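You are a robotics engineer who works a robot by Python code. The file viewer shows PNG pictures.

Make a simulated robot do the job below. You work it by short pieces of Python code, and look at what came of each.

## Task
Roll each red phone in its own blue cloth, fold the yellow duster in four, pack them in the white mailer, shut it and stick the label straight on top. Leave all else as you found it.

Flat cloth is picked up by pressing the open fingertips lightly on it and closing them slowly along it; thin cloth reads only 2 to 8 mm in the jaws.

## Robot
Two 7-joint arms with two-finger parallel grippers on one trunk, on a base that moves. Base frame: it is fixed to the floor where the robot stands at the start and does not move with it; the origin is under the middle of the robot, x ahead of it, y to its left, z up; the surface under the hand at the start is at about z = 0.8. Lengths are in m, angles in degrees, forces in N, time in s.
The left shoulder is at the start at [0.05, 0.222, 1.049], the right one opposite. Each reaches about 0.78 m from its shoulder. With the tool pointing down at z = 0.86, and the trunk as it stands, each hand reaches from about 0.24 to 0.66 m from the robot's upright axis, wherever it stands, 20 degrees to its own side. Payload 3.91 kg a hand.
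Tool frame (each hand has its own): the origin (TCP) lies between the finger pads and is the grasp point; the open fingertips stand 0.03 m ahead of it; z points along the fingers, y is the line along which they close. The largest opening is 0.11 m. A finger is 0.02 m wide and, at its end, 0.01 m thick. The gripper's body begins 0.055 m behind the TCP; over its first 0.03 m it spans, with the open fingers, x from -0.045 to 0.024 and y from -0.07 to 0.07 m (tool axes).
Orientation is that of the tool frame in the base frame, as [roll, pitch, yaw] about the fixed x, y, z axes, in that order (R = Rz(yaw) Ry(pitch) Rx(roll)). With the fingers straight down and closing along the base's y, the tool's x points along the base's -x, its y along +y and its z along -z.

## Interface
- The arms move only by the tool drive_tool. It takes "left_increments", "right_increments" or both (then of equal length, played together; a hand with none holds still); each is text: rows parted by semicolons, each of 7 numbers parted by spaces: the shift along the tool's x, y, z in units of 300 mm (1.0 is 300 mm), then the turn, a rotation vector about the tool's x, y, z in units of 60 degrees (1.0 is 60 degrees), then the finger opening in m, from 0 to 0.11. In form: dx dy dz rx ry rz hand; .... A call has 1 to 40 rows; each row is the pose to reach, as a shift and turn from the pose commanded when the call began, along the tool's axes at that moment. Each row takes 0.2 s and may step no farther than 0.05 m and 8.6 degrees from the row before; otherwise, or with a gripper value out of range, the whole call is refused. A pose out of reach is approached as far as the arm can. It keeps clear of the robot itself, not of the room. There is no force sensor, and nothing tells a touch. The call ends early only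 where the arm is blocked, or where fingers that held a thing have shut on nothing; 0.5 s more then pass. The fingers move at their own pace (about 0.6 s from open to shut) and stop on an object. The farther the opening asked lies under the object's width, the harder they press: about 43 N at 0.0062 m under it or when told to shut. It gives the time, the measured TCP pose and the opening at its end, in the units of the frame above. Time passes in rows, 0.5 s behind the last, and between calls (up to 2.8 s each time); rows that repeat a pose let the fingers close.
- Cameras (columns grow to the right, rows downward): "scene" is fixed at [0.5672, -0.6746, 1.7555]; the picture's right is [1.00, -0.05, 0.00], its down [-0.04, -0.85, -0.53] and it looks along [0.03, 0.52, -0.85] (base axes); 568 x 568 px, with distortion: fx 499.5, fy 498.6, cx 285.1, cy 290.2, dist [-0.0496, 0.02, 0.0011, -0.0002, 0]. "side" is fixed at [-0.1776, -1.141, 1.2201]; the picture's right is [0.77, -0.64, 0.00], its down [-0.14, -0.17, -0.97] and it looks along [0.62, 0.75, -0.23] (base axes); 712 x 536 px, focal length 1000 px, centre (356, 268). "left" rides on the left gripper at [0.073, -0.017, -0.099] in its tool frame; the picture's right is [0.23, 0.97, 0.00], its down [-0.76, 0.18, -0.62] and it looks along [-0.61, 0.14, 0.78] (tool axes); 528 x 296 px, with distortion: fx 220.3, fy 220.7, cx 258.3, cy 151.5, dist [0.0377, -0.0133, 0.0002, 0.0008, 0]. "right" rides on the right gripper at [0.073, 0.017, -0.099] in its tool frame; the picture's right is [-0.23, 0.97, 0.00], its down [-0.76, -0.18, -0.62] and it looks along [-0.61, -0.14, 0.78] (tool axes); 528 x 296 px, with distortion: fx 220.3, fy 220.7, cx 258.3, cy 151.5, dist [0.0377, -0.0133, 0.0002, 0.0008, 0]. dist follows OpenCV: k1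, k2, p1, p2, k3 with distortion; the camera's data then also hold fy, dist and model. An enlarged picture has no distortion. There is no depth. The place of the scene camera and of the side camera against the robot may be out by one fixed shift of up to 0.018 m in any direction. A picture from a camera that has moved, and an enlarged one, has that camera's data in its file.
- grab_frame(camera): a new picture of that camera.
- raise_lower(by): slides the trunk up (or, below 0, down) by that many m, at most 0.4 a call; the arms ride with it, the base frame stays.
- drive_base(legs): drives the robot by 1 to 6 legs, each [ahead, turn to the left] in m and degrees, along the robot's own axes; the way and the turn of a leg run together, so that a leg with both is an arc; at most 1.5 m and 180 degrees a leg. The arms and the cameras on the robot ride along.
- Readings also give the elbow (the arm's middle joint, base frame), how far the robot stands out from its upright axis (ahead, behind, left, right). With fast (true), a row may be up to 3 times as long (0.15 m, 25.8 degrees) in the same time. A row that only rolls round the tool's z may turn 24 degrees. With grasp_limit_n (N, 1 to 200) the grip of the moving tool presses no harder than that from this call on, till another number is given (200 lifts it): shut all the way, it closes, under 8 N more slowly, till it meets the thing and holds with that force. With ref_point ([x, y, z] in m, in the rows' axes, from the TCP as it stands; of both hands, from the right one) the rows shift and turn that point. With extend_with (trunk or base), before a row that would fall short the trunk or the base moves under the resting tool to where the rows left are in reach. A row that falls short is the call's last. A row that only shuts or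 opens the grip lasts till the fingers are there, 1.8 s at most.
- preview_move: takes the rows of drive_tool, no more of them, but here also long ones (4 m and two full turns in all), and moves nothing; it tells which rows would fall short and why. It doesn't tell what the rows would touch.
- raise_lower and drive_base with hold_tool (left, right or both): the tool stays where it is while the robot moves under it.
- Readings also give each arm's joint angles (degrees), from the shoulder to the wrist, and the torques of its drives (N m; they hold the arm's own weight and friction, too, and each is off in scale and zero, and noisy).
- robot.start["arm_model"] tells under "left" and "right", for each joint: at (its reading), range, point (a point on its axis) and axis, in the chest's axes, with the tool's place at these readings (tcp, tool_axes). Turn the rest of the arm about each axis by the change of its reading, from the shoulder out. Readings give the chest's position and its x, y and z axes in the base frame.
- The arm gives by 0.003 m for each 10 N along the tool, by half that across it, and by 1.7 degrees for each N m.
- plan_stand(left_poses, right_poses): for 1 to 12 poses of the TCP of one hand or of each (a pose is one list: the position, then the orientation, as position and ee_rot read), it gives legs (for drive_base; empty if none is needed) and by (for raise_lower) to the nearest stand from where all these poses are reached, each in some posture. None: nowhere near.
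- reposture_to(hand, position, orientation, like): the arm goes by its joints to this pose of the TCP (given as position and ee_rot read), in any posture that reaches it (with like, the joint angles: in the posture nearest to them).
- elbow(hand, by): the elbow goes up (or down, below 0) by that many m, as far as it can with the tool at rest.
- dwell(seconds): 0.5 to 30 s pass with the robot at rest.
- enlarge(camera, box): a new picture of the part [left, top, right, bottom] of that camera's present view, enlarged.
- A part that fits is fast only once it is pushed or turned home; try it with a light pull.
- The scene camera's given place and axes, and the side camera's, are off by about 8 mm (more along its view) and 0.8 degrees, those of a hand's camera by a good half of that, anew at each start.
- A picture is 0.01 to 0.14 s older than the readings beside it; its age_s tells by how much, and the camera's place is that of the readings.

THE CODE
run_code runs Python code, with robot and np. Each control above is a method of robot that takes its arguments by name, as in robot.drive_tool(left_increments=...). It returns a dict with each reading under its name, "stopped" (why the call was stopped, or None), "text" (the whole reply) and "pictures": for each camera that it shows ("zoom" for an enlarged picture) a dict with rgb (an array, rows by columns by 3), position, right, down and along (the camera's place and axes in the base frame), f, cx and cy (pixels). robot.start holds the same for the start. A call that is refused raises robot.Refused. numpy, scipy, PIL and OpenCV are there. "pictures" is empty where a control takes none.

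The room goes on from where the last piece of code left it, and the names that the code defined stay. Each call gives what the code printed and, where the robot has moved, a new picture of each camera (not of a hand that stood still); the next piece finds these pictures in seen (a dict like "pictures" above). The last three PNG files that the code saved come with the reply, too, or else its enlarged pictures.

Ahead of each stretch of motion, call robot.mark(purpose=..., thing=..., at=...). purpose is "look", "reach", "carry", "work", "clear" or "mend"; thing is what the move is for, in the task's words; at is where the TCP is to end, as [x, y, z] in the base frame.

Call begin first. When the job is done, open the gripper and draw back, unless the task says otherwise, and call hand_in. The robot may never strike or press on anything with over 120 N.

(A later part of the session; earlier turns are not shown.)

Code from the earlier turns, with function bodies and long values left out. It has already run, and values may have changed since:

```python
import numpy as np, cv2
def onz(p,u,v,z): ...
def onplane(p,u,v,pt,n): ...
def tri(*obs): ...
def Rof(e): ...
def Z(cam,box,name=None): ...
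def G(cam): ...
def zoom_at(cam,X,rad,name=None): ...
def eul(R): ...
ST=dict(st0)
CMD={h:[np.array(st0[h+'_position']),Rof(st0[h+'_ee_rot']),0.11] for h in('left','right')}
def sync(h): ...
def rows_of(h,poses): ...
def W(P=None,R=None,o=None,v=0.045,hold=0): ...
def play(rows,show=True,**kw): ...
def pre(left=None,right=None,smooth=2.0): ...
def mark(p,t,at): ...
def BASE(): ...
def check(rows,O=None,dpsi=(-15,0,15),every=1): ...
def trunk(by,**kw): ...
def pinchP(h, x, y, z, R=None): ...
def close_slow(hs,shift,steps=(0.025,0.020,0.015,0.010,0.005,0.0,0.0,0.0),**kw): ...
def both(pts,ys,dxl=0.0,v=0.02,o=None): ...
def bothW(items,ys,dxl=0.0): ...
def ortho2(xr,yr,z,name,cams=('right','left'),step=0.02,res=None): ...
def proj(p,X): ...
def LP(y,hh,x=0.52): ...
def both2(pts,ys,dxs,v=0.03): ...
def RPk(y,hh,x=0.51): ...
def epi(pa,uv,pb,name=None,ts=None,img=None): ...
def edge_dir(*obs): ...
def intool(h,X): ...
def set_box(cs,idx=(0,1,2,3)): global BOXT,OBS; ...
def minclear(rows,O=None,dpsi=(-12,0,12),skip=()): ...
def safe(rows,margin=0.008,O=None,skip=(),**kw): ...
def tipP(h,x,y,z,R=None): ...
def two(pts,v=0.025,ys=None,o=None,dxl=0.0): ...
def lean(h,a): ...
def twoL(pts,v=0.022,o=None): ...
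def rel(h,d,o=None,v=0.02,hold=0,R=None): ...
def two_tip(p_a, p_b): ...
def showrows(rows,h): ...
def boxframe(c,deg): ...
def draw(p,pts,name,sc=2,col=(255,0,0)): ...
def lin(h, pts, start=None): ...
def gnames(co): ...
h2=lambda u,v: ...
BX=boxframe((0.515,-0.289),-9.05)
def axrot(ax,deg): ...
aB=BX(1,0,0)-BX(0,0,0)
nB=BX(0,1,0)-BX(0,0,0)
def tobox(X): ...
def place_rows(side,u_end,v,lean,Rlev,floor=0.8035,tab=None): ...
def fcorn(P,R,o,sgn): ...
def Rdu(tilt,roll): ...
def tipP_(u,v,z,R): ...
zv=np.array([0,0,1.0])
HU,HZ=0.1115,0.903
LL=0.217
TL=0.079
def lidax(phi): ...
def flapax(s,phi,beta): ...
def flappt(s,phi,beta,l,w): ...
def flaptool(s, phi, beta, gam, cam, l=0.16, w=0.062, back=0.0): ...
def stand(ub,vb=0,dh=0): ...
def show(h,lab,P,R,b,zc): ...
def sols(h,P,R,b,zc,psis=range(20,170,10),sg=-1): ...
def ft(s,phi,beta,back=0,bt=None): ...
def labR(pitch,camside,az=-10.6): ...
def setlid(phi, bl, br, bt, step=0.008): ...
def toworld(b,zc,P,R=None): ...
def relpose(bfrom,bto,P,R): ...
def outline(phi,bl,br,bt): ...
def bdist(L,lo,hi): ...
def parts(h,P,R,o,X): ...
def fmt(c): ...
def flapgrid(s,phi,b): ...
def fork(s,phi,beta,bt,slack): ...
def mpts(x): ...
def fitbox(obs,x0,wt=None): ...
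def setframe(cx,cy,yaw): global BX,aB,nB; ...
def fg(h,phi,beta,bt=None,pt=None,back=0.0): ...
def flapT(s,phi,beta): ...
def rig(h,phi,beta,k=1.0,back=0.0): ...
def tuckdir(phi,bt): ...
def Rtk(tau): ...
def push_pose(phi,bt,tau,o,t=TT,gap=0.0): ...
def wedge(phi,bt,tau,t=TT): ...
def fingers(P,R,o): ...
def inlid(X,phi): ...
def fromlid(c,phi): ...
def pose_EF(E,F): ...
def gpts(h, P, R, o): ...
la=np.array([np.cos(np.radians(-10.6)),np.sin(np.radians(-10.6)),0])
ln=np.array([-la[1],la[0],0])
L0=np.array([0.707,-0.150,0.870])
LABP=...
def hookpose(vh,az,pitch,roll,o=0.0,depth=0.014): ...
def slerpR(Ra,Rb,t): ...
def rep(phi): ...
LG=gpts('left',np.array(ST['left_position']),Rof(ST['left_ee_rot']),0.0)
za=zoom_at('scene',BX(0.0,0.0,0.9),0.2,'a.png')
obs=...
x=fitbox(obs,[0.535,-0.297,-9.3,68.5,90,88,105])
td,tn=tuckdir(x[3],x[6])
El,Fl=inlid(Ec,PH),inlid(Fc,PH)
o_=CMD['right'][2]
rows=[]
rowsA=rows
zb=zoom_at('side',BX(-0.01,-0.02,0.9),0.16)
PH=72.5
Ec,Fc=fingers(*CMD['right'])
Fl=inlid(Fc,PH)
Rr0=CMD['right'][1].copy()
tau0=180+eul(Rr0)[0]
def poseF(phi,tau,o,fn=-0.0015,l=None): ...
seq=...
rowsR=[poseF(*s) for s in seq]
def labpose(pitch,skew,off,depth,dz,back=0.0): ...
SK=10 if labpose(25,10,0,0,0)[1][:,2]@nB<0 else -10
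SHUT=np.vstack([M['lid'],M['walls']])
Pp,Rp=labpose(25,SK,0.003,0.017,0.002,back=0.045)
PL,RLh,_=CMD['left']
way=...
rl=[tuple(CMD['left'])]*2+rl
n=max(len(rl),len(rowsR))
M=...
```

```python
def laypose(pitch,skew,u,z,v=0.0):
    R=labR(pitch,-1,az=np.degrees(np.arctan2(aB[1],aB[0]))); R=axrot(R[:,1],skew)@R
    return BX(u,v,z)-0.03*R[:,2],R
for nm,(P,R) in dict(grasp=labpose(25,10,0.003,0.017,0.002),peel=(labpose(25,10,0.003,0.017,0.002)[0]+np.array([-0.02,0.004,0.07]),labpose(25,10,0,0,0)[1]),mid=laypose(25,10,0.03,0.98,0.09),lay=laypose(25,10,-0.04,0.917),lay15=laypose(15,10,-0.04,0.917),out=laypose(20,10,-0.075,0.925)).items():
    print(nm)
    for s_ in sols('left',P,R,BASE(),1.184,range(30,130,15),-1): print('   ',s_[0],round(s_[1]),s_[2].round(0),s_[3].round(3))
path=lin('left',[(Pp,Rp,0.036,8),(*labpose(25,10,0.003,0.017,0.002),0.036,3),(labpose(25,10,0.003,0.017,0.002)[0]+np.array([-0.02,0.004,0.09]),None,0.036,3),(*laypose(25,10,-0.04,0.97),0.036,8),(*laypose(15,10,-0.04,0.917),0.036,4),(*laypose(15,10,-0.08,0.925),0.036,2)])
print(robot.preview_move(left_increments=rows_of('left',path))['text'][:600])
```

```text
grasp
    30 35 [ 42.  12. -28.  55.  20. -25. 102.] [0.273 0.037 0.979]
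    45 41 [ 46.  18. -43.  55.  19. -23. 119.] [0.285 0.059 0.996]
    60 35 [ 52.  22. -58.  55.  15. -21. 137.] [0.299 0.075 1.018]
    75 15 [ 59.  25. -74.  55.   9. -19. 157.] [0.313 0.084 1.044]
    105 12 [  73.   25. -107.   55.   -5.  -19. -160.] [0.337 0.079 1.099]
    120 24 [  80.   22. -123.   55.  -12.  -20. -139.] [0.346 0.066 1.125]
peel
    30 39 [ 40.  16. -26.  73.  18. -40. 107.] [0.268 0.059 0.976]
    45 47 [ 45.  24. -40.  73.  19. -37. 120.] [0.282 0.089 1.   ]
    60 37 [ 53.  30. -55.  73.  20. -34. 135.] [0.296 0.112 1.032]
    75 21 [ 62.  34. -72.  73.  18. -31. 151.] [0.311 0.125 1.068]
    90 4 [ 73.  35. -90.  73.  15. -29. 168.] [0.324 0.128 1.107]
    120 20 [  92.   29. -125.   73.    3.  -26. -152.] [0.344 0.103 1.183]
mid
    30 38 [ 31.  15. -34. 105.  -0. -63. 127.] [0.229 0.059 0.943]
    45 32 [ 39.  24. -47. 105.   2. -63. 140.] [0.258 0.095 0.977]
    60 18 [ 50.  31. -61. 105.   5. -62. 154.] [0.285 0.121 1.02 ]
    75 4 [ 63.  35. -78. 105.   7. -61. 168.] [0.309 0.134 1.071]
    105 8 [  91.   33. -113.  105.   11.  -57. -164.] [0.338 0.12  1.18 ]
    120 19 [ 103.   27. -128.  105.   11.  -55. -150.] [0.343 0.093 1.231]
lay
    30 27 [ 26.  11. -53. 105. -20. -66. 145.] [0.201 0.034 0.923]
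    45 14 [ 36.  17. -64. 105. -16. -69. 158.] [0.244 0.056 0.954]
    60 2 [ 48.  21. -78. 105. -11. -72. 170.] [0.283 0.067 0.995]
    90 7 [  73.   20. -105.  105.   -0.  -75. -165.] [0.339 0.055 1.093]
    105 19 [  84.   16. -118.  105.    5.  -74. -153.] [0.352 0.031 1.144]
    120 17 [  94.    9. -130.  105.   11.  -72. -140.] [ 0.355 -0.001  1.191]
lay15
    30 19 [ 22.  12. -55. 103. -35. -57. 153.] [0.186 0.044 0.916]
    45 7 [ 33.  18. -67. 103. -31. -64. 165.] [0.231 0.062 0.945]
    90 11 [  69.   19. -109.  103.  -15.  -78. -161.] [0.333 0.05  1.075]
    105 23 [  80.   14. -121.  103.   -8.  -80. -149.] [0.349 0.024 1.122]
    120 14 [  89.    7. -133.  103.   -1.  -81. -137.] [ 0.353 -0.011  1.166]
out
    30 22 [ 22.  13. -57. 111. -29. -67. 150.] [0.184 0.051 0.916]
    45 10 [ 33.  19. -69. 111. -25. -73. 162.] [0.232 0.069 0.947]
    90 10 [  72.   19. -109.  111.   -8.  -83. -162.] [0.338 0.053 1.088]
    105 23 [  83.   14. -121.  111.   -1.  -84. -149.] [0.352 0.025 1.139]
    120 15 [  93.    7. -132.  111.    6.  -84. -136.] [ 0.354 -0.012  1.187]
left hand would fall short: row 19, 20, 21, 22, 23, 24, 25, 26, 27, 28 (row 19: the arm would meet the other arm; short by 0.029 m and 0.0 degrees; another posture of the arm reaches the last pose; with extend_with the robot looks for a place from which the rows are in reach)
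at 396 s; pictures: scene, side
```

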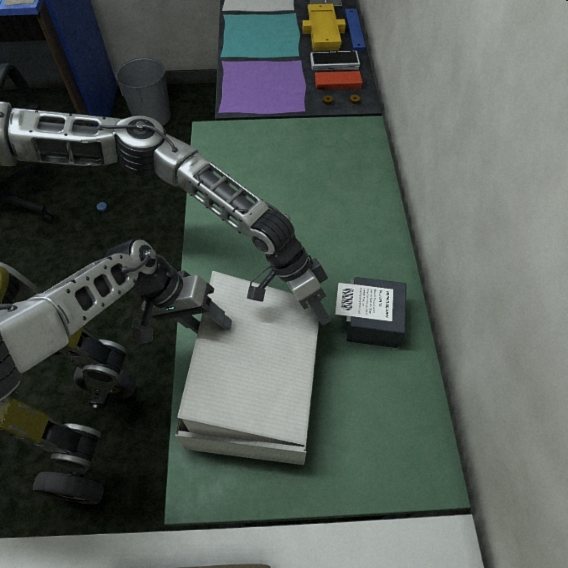

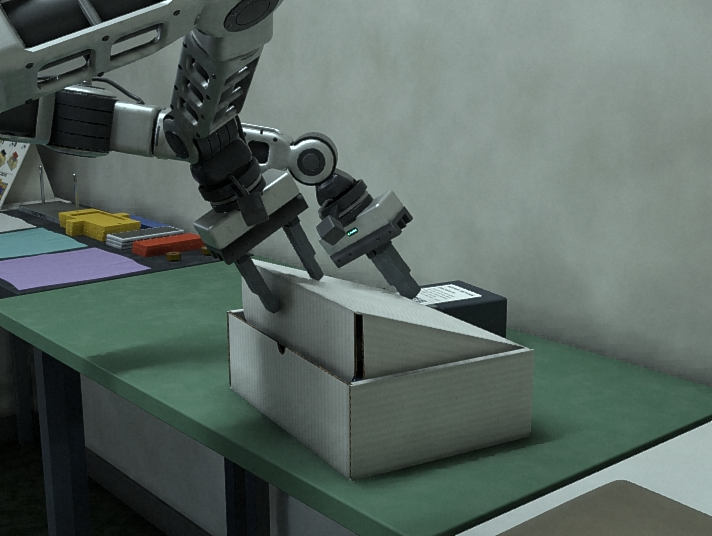

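```python
mark('work','white mailer',rowsR[-1][0])
r=play({'right':rowsR[:8],'left':rl[:8]})
eR=np.array(ST['right_position'])-CMD['right'][0]
print(ST['right_joint torques'])
if not r['stopped'] and np.linalg.norm(eR)<0.005:
    r=play({'right':rowsR[8:],'left':rl[8:]})
    print(ST['right_joint torques'])
za=zoom_at('scene',BX(0.0,0.0,0.9),0.2,'a.png')
zb=zoom_at('side',BX(-0.01,-0.02,0.88),0.16,'b.png')
pl=G('left'); draw(pl,[L0+a*la+b*ln for a in(0,0.024,0.1143) for b in(-0.0381,0,0.0381)],'c.png')
```

```text
right n 8 at [0.4373, -0.242, 0.9409] err mm [-0.4  0.6  0.8] deg 0.3 op 0.0848 elb [0.263, -0.461, 1.252] q [106.1, 1.7, -120.7, 86.7, 93.0, -59.0, -6.9] zc 1.1794
left n 8 at [0.6618, -0.1322, 0.9508] err mm [0.2 0.8 0.2] deg 0.2 op 0.0244 elb [0.323, 0.14, 1.121] q [76.4, 37.7, -90.6, 73.8, 52.6, -28.2, 117.5] zc 1.1794
[12.42, 0.27, 4.07, -3.46, -0.34, 0.09, 0.18]
right n 4 at [0.436, -0.2417, 0.9212] err mm [-0.7  0.7  0.8] deg 0.3 op 0.0848 elb [0.266, -0.458, 1.241] q [103.9, 1.1, -121.9, 86.2, 90.9, -57.7, -5.6] zc 1.1793
left n 4 at [0.6604, -0.1243, 0.9033] err mm [-0.5  0.8  0.1] deg 0.2 op 0.0364 elb [0.29, 0.131, 1.031] q [53.1, 34.1, -67.2, 74.0, 9.2, -28.9, 153.6] zc 1.1793
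[12.85, 0.58, 4.34, -3.27, -0.36, 0.2, 0.14]
at 399 s; pictures: scene, right, left, side, a.png, b.png, c.png
```

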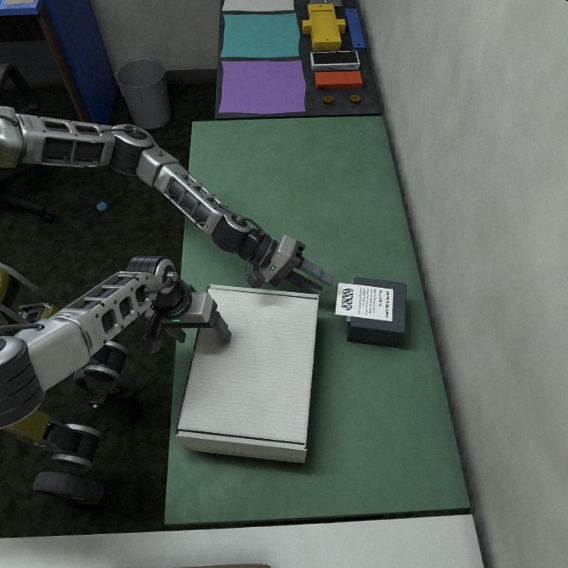

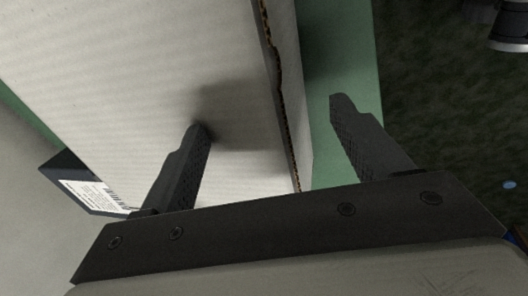

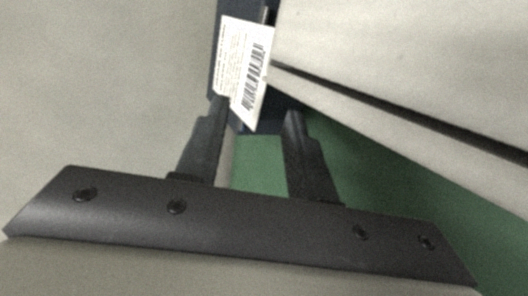

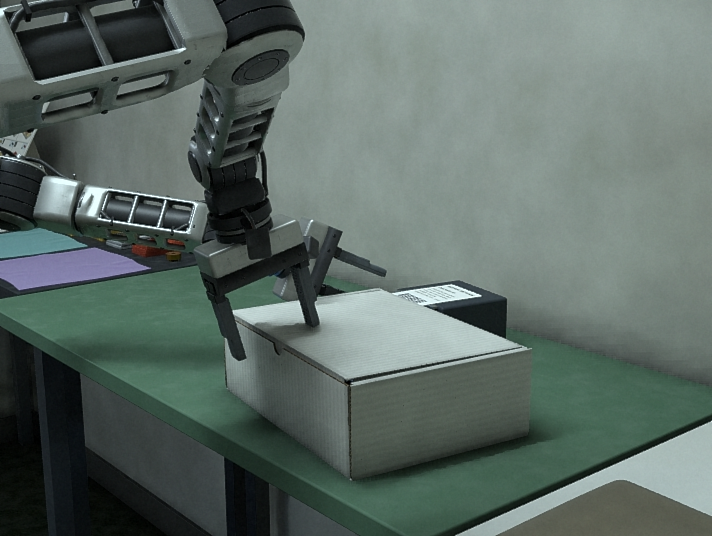

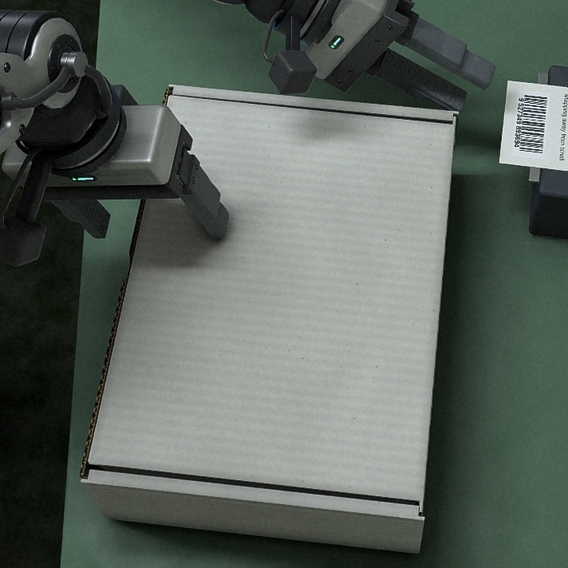

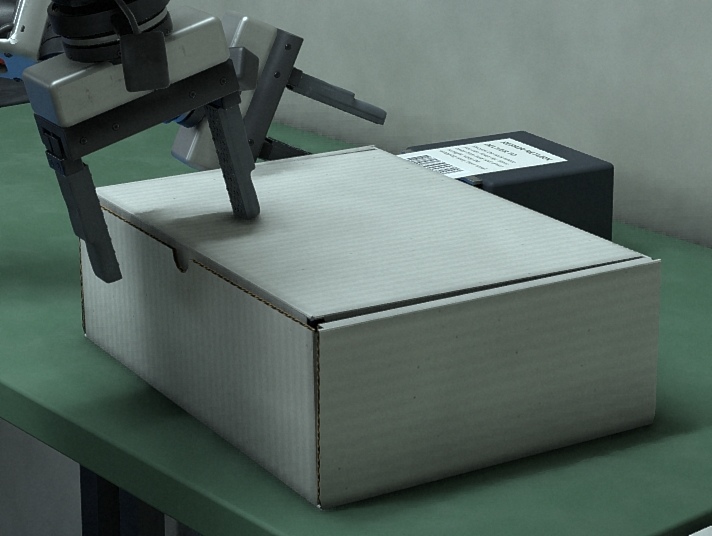

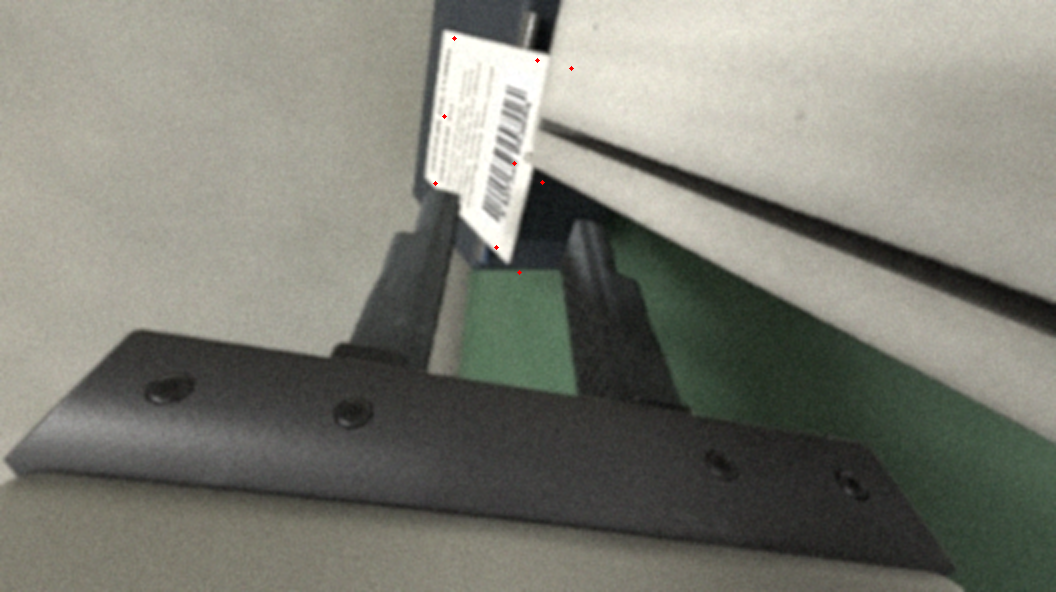

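```python
zf=zoom_at('side',BX(-0.10,-0.14,0.90),0.04,'a.png')
zl=Z('left',[200,0,340,150],'b.png')
zs=zoom_at('scene',L0+0.055*la,0.075,'c.png')
print(zl['rgb'].shape)
```

```text
(296, 528, 3)
at 399 s; pictures: a.png, b.png, c.png
```

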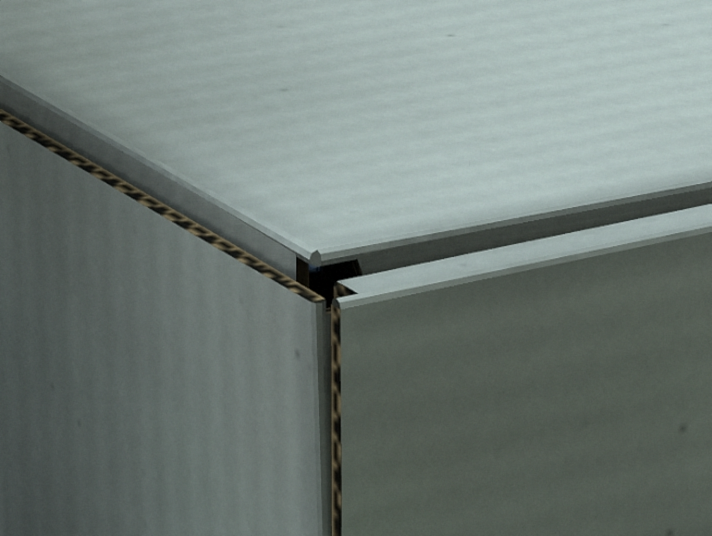

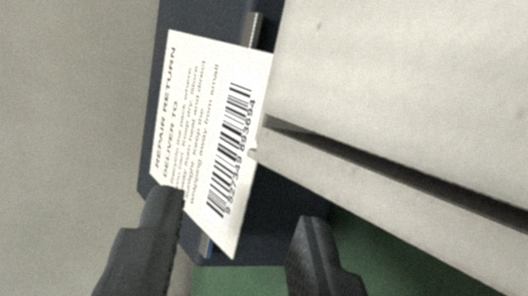

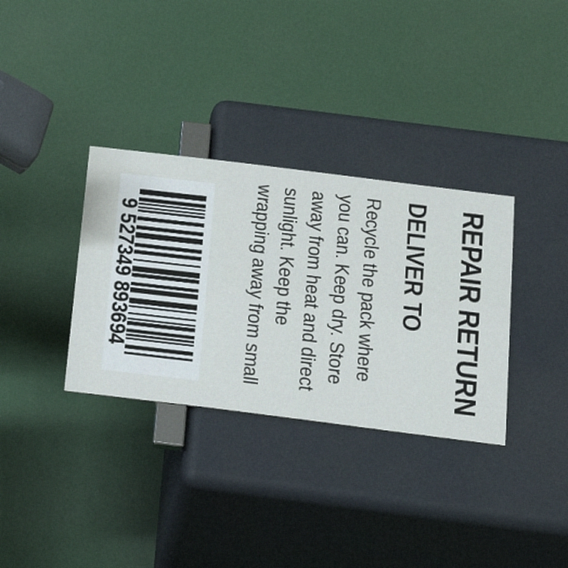

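```python
zsd=zoom_at('side',L0+0.055*la,0.07,'a.png')
zg=zoom_at('side',BX(-0.11,0.05,0.90),0.06,'b.png')
zr=Z('right',[200,0,400,200],'c.png')
```

```text
at 399 s; pictures: a.png, b.png, c.png
```

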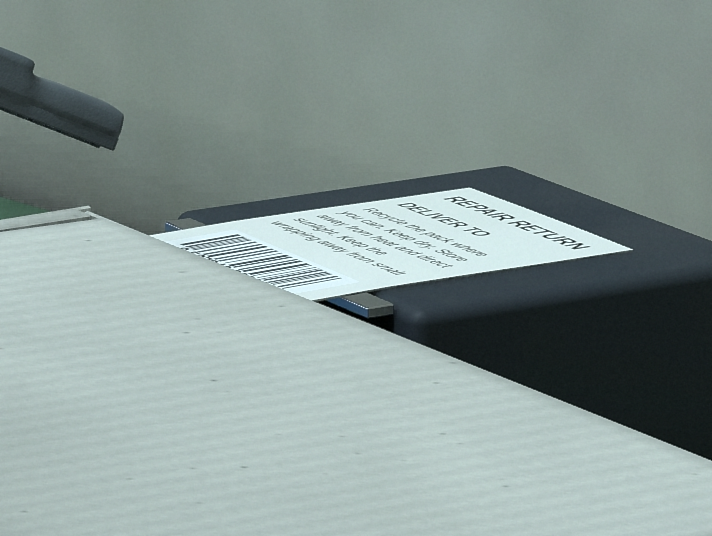

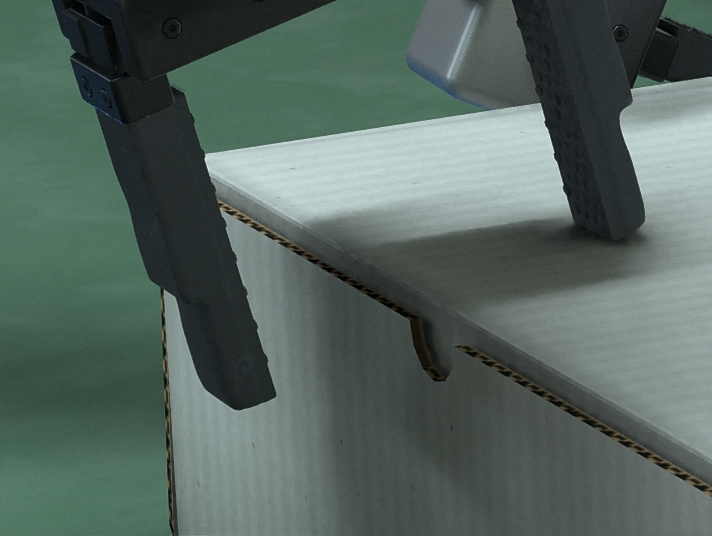

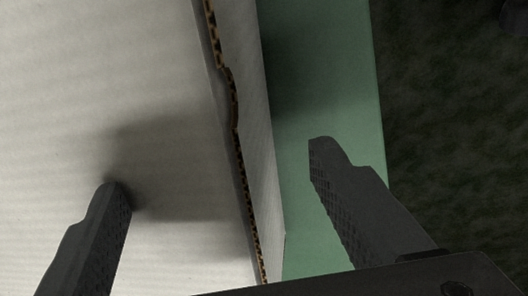

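```python
print('near-left',tri((zl,234,259),(zs,90,146)))
print('far-left',tri((zl,150,173),(zs,514,197)),tri((zsd,468,187),(zs,514,197)),tri((zl,150,173),(zsd,468,187)))
print('far-right',tri((zl,168,29),(zs,505,445)),tri((zsd,633,250),(zs,505,445)),tri((zl,168,29),(zsd,633,250)))
for z in(0.87,0.874): print(z,[onz(zs,u,v,z).round(4) for u,v in((90,146),(64,391),(514,197),(505,445))])
# lid heights
print('lid front right',tobox(onplane(zf,316,252,BX(0,-0.14,0.9),nB)),'rim',tobox(onplane(zf,337,297,BX(0,-0.1535,0.9),nB)),'lid at right edge of pic',tobox(onplane(zf,711,181,BX(0,-0.14,0.9),nB)),'rim',tobox(onplane(zf,711,221,BX(0,-0.1535,0.9),nB)))
Pm=np.array(ST['right_position']); E,F=fingers(Pm,Rof(ST['right_ee_rot']),ST['right_opening']); print('F',tobox(F))
Pm=np.array(ST['left_position']); Rm=Rof(ST['left_ee_rot']); o=ST['left_opening']
tips=[Pm+Rm@np.array([xx,sg*o/2,0.03]) for sg in(1,-1) for xx in(-0.01,0.01)]
draw(zl,tips,'a.png'); draw(zs,tips,'b.png',sc=1); draw(zsd,tips,'c.png',sc=1)
```

```text
near-left (array([ 0.713 , -0.1164,  0.8755]), [0.0001, 0.0001])
far-left (array([ 0.8248, -0.1371,  0.876 ]), [0.0005, 0.0005]) (array([ 0.8236, -0.1381,  0.8782]), [0.0009, 0.0009]) (array([ 0.8235, -0.1368,  0.8775]), [0.0007, 0.0007])
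far-right (array([ 0.8111, -0.211 ,  0.8758]), [0.0009, 0.0009]) (array([ 0.8098, -0.2126,  0.8779]), [0.0005, 0.0005]) (array([ 0.8114, -0.2102,  0.8768]), [0.0005, 0.0005])
0.87 [array([ 0.7139, -0.1128,  0.87  ]), array([ 0.6996, -0.1881,  0.87  ]), array([ 0.8264, -0.134 ,  0.87  ]), array([ 0.8122, -0.2089,  0.87  ])]
0.874 [array([ 0.7133, -0.1153,  0.874 ]), array([ 0.699 , -0.1902,  0.874 ]), array([ 0.8252, -0.1364,  0.874 ]), array([ 0.8111, -0.211 ,  0.874 ])]
lid front right [-0.1075 -0.14    0.9041] rim [-0.1115 -0.1535  0.902 ] lid at right edge of pic [-0.0376 -0.14    0.9033] rim [-0.0463 -0.1535  0.9024]
F [-0.0578  0.0374  0.9034]
at 399 s; pictures: a.png, b.png, c.png
```

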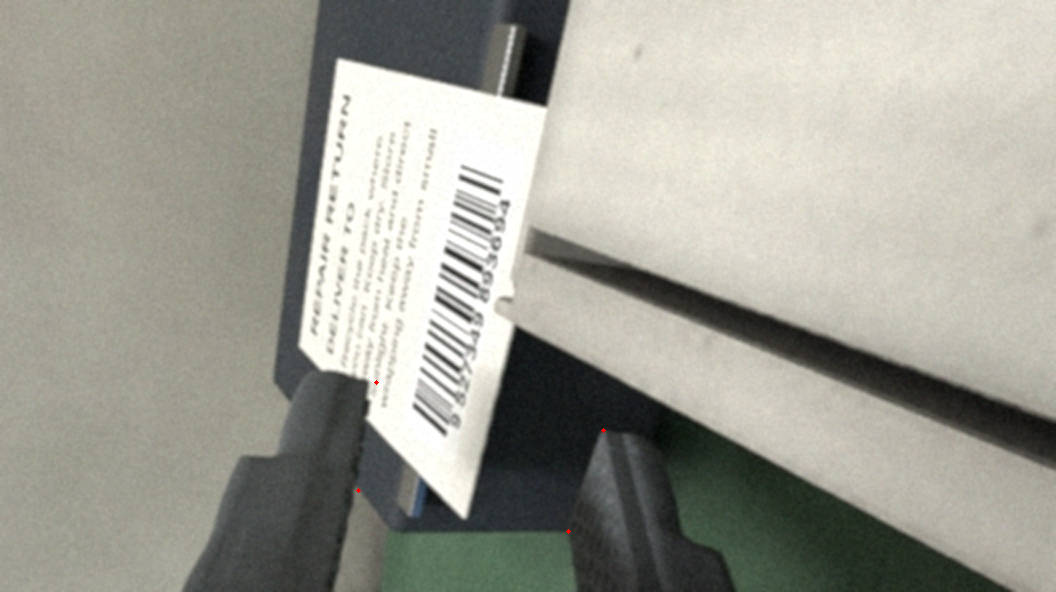

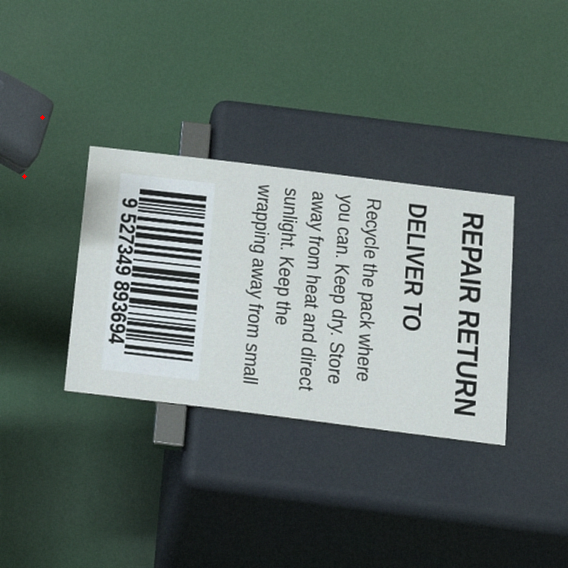

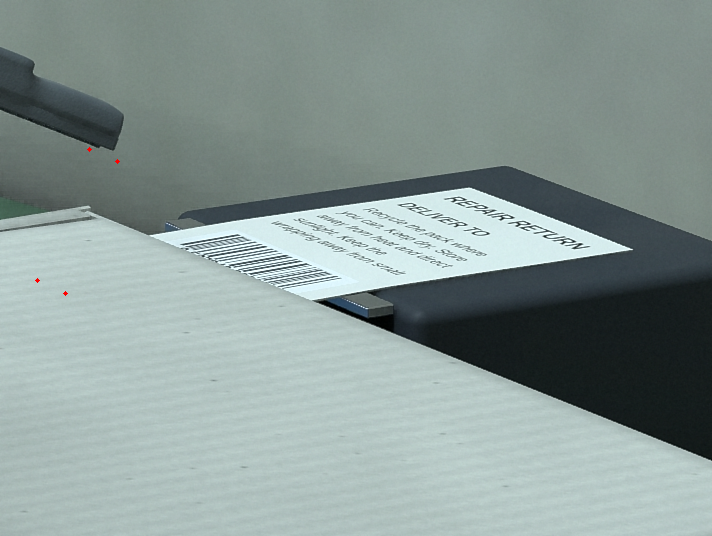

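```python
L0=np.array([0.7059,-0.1537,0.8755]); la=np.array([np.cos(np.radians(-10.5)),np.sin(np.radians(-10.5)),0]); ln=np.array([-la[1],la[0],0])
Pq,Rq,oq=poseF(92.1,15,0.085)
mark('work','white mailer',Pq)
r=play({'right':lin('right',[(Pq,Rq,oq,2)])})
print(ST['right_joint torques'])
zf=zoom_at('side',BX(-0.10,-0.14,0.90),0.04,'a.png')
```

```text
right n 2 at [0.4367, -0.2417, 0.9174] err mm [-0.   0.7  1.1] deg 0.3 op 0.0848 elb [0.267, -0.458, 1.238] q [103.4, 0.9, -122.1, 85.8, 90.5, -57.4, -5.5] zc 1.1794
[12.39, 0.14, 3.78, -3.05, -0.46, 0.39, 0.2]
at 400 s; pictures: scene, right, side, a.png
```

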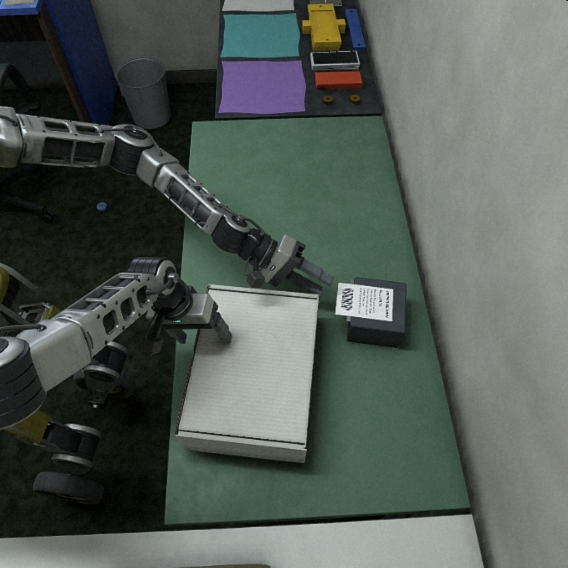

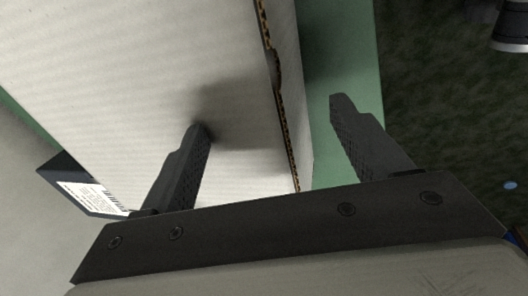

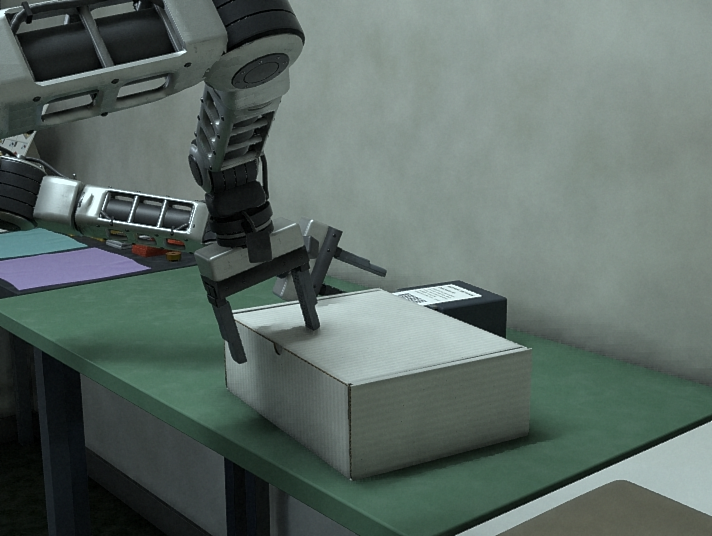

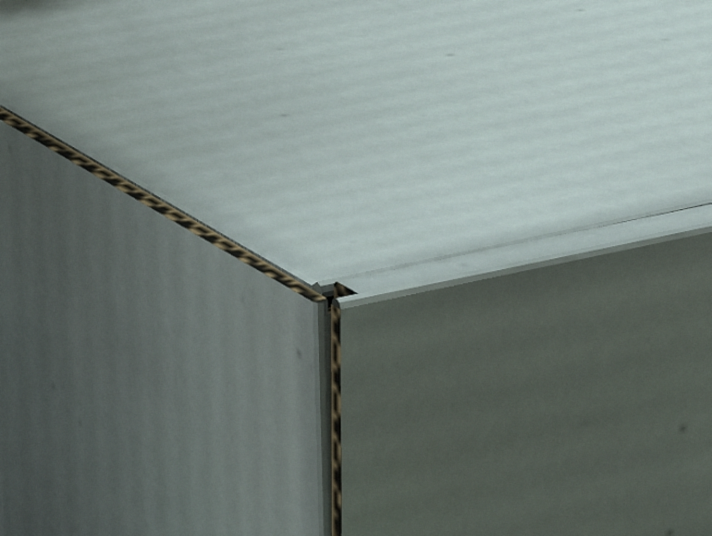

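```python
Rdn=axrot(nB,-(0-tau0))@Rr0
Rdn=axrot(zv,np.degrees(np.arctan2(aB[1],aB[0]))-(eul(Rdn)[2]+90))@Rdn
print(eul(Rdn))
PR,RR,oR=CMD['right']
Pw=BX(-0.05,-0.19,0.98)
way=[W(PR+0.02*zv,RR,0.085,0.07),W(PR+0.055*zv-0.04*nB,slerpR(RR,Rdn,0.5),0.07,0.2),W(Pw,Rdn,0.02,0.25)]
rows=pre(right=way)
print([round(1000*min(parts('right',P,R,o,SHUT).values())) for P,R,o in rows['right']])
mark('clear','white mailer',Pw)
r=play(rows)
zf=zoom_at('side',BX(-0.10,-0.14,0.90),0.04,'a.png')
zb=zoom_at('side',BX(-0.01,-0.02,0.88),0.16,'b.png')
za=zoom_at('scene',BX(0.0,0.0,0.9),0.2,'c.png')
```

```text
[np.float64(179.9999961483116), np.float64(0.028098977012032556), np.float64(-99.38264612608744)]
rows 5 every row is in reach
[5, 23, 34, 45, 55]
Traceback (most recent call last):
  File "code219", line 10, in <module>
    r=play(rows)
  File "code16", line 30, in play
    r=robot.drive_tool(**{h+'_increments':rows_of(h,v[i:i+m]) for h,v in rows.items()},**kw)
Refused: row 3 steps farther than a row can; nothing moved
at 400 s; pictures: scene, side
```

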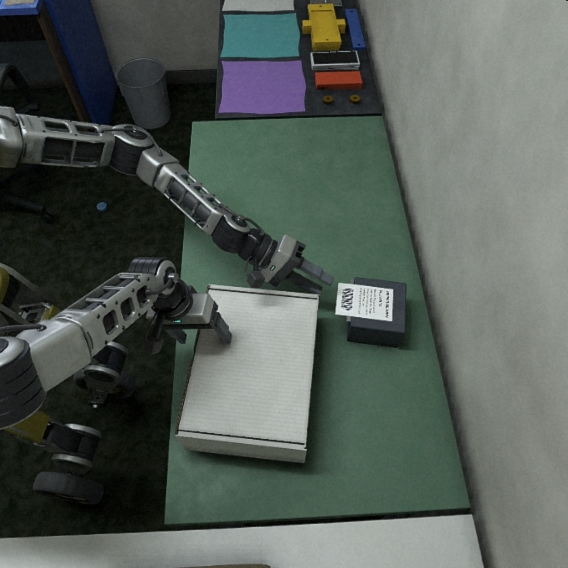

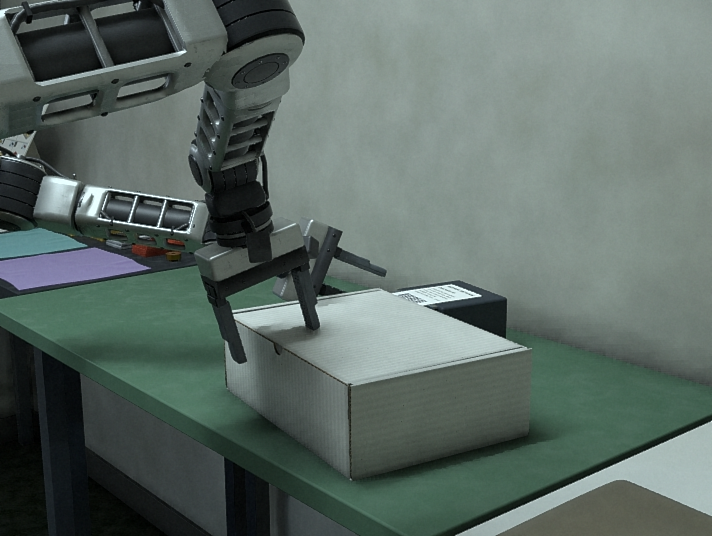

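```python
r=play({'right':lin('right',[(PR+0.008*zv,None,None,1),(PR+0.03*zv,None,None,2)])})
zf=zoom_at('side',BX(-0.10,-0.14,0.90),0.04,'a.png')
zb=zoom_at('side',BX(-0.01,-0.02,0.88),0.16,'b.png')
```

```text
right n 3 at [0.4369, -0.2422, 0.9458] err mm [ 0.2  0.2 -0.5] deg 0.2 op 0.0848 elb [0.262, -0.462, 1.256] q [106.6, 1.9, -120.5, 86.9, 93.6, -59.3, -7.2] zc 1.1809
at 401 s; pictures: scene, right, side, a.png, b.png
```

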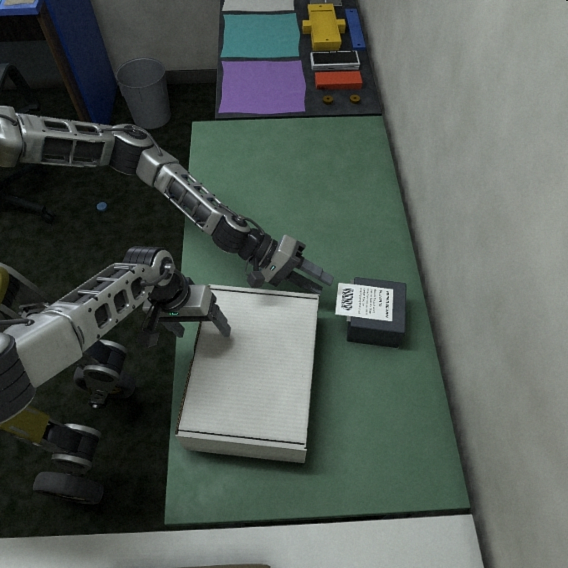

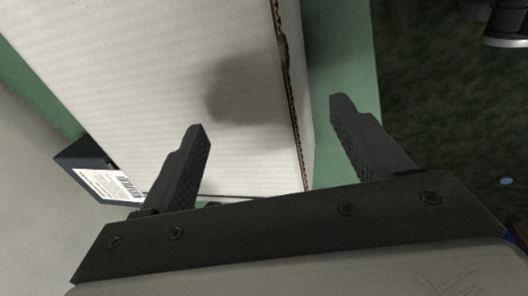

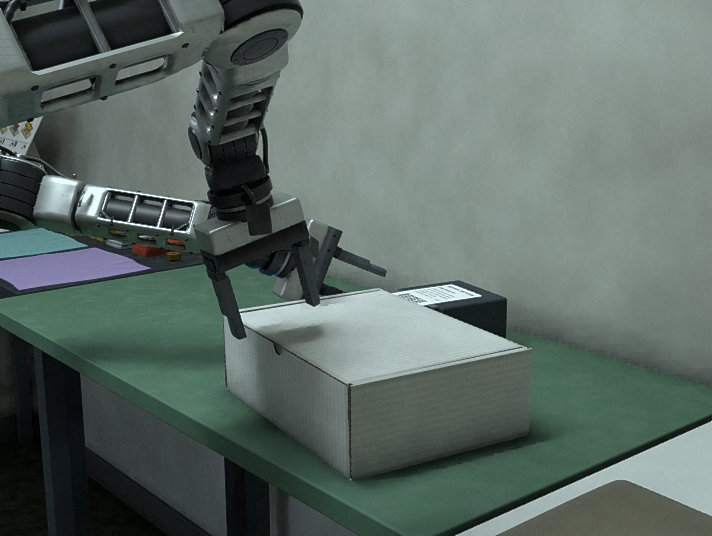

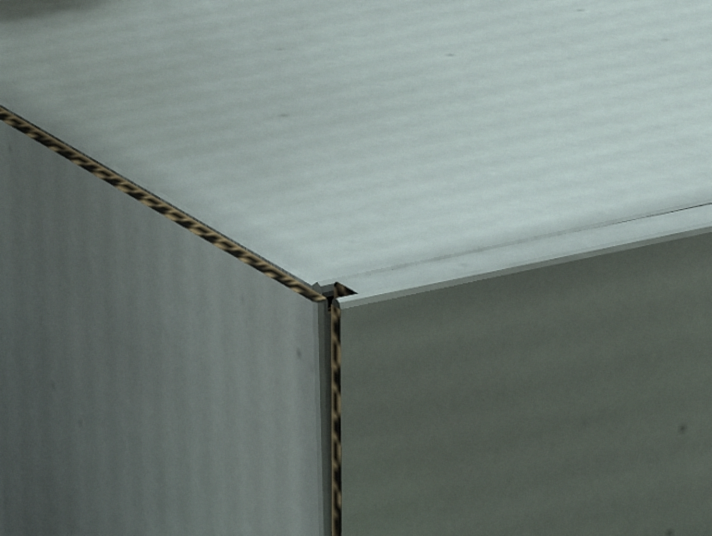

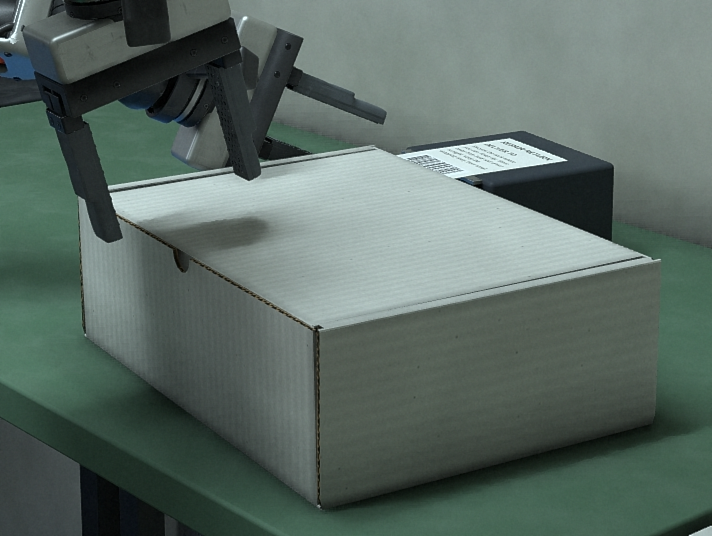

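```python
Pg,Rg=labpose(25,12,0.003,0.018,0.002)
M=setlid(91,90,90,90,0.004); SHUT=np.vstack([M['lid'],M['walls']])
PR,RR,oR=CMD['right']
wayR=[W(PR+0.03*zv-0.04*nB,slerpR(RR,Rdn,0.5),0.07,0.13),W(Pw,Rdn,0.02,0.17)]
wayL=[W(Pg-0.028*Rg[:,2],Rg,0.036,0.04),W(Pg,Rg,0.036,0.035)]
rows=pre(left=wayL,right=wayR)
print([round(1000*min(parts('right',P,R,o,SHUT).values())) for P,R,o in rows['right']])
LAB=np.array([L0+a*la+b*ln for a in np.linspace(0,0.114,58) for b in np.linspace(-0.038,0.038,20)])
for P,R,o in rows['left']: print(fmt(parts('left',P,R,o,SHUT)),'|',fmt(parts('left',P,R,o,LAB))[:14])
print([round(np.linalg.norm(a[0]-b[0]),3) for a,b in zip(rows['right'][1:],rows['right'][:-1])])
mark('reach','label',Pg)
r=play(rows)
zl=Z('left',[180,20,360,200],'a.png')
zs=zoom_at('scene',L0+0.03*la,0.075,'b.png')
zsd=zoom_at('side',L0+0.04*la,0.07,'c.png')
```

```text
rows 5 every row is in reach
[31, 33, 41, 47, 55]
f+ 19 f- 26 body 20 side 65 cam 47 wrist 38 | f+ 26 f- 32 bo
f+ 18 f- 25 body 18 side 63 cam 45 wrist 35 | f+ 17 f- 29 bo
f+ 16 f- 26 body 15 side 60 cam 40 wrist 30 | f+ 9 f- 24 bod
f+ 16 f- 26 body 12 side 57 cam 36 wrist 26 | f+ 9 f- 19 bod
f+ 16 f- 26 body 11 side 56 cam 34 wrist 24 | f+ 9 f- 17 bod
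[np.float64(0.039), np.float64(0.083), np.float64(0.075), np.float64(0.032)]
Traceback (most recent call last):
  File "code221", line 12, in <module>
    r=play(rows)
  File "code16", line 30, in play
    r=robot.drive_tool(**{h+'_increments':rows_of(h,v[i:i+m]) for h,v in rows.items()},**kw)
Refused: row 3 steps farther than a row can; nothing moved
at 401 s; pictures: scene, side
```

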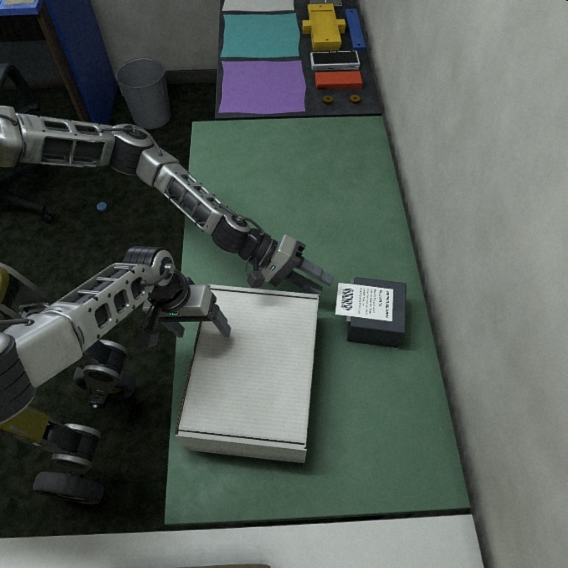

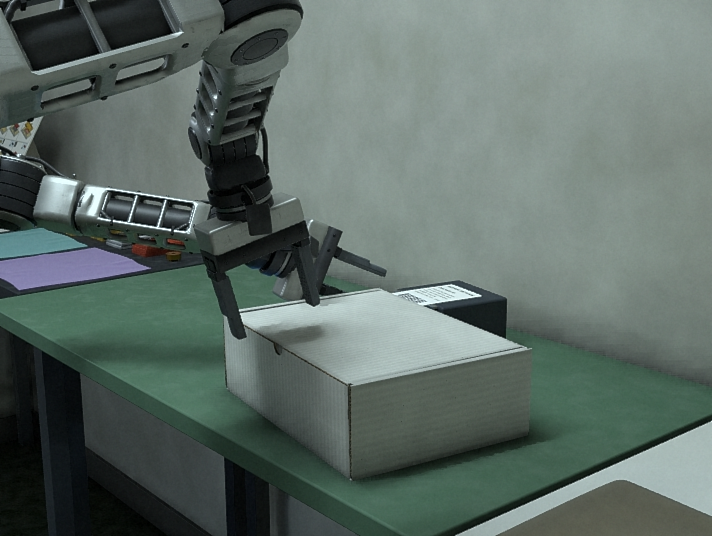

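```python
rr=lin('right',[(PR+0.012*zv-0.012*nB,slerpR(RR,Rdn,0.15),0.08,1),(PR+0.028*zv-0.045*nB,slerpR(RR,Rdn,0.45),0.07,1),(Pw+0.02*nB,Rdn,0.025,4),(Pw,Rdn,0.02,1)])
rl=lin('left',[(Pg-0.032*Rg[:,2],Rg,0.036,2),(Pg-0.005*Rg[:,2],Rg,0.036,4),(Pg,Rg,0.036,1)])
print([round(1000*min(parts('right',P,R,o,SHUT).values())) for P,R,o in rr],[round(1000*min(parts('left',P,R,o,LAB).values())) for P,R,o in rl])
print(robot.preview_move(left_increments=rows_of('left',rl),right_increments=rows_of('right',rr))['text'][:300])
mark('reach','label',Pg)
r=play({'left':rl,'right':rr})
zl=Z('left',[180,20,360,200],'a.png')
zs=zoom_at('scene',L0+0.03*la,0.075,'b.png')
zsd=zoom_at('side',L0+0.04*la,0.07,'c.png')
```

```text
[34, 46, 41, 43, 46, 48, 55] [22, 16, 11, 9, 9, 9, 9]
every row is in reach
left n 7 at [0.6994, -0.1419, 0.8902] err mm [0.2 1.1 0.3] deg 0.3 op 0.0364 elb [0.309, 0.086, 1.036] q [57.0, 25.3, -68.5, 55.6, 17.0, -18.4, 145.2] zc 1.1804
right n 7 at [0.4547, -0.4755, 0.9799] err mm [-0.  -0.3 -0.1] deg 0.3 op 0.0196 elb [0.205, -0.599, 1.244] q [105.9, 31.0, -118.6, 77.5, 108.6, -73.9, -50.8] zc 1.1804
at 403 s; pictures: scene, right, left, side, a.png, b.png, c.png
```

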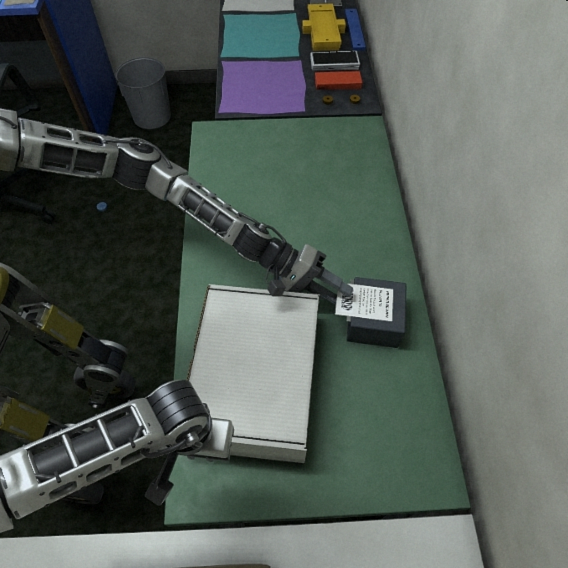

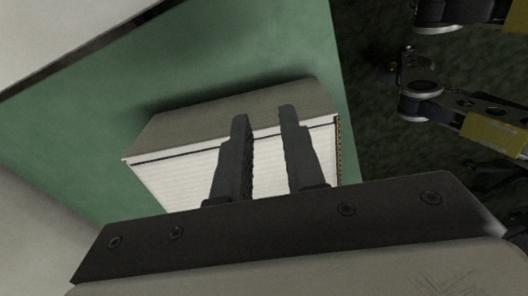

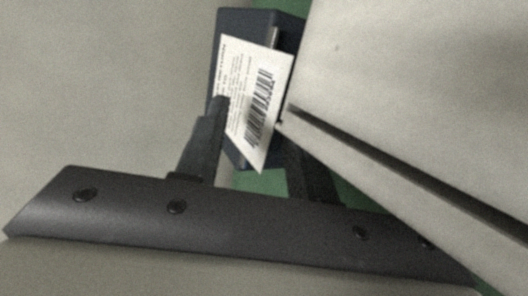

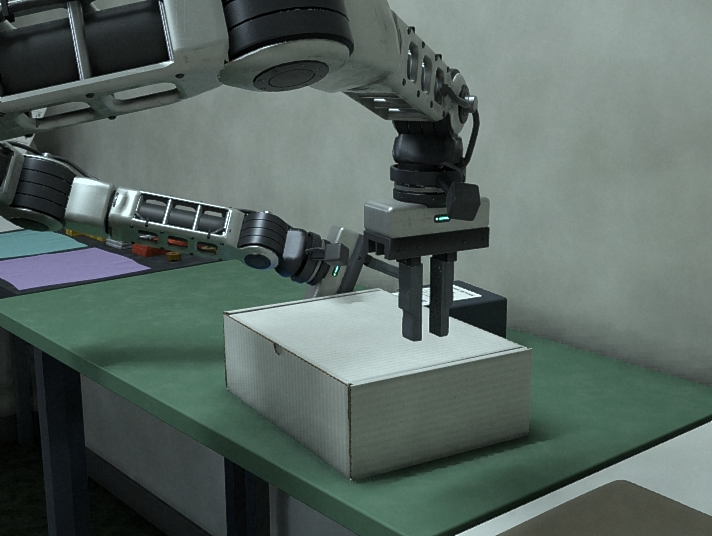

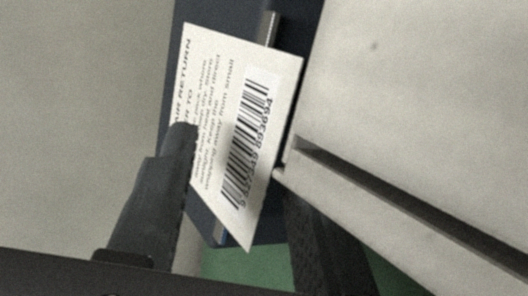

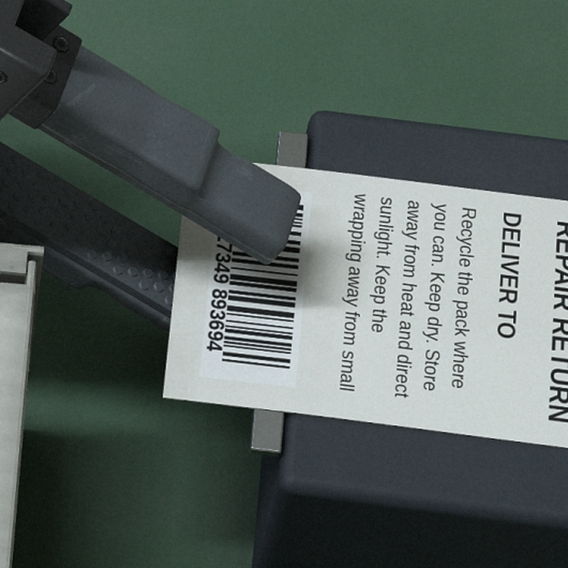

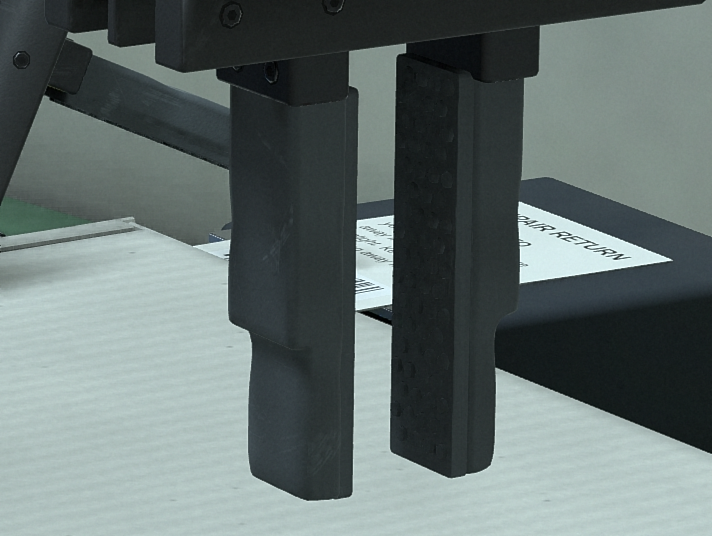

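```python
mark('reach','label',Pg)
r=play({'left':[(Pg,Rg,0.024),(Pg,Rg,0.013),(Pg,Rg,0.0)]},grasp_limit_n=30)
print(r['text'][:300])
zl=Z('left',[180,20,360,200],'a.png')
zs=zoom_at('scene',L0+0.045*la,0.085,'b.png')
```

```text
left n 3 at [0.7006, -0.1427, 0.8952] err mm [1.4 0.3 5.3] deg 1.1 op 0.0004 elb [0.308, 0.085, 1.035] q [56.7, 25.1, -67.4, 55.7, 15.5, -18.2, 145.4] zc 1.1804
clock: 408.7
left_position: [0.7006, -0.1427, 0.8952]
left_ee_rot: [-113.4, -4.8, -111.6]
left_opening: 0.0004
left_joint angles: [56.7, 25.1, -67.4, 55.7, 15.5, -18.2, 145.4]
left_joint torques: [9.52, 0.79, 2.61, 1.3, 0.6, -0.14, 0.11]
left_elbow: [0.308, 0.085, 1.035]
right_position: [0.4542, -0.
at 409 s; pictures: scene, left, side, a.png, b.png
```

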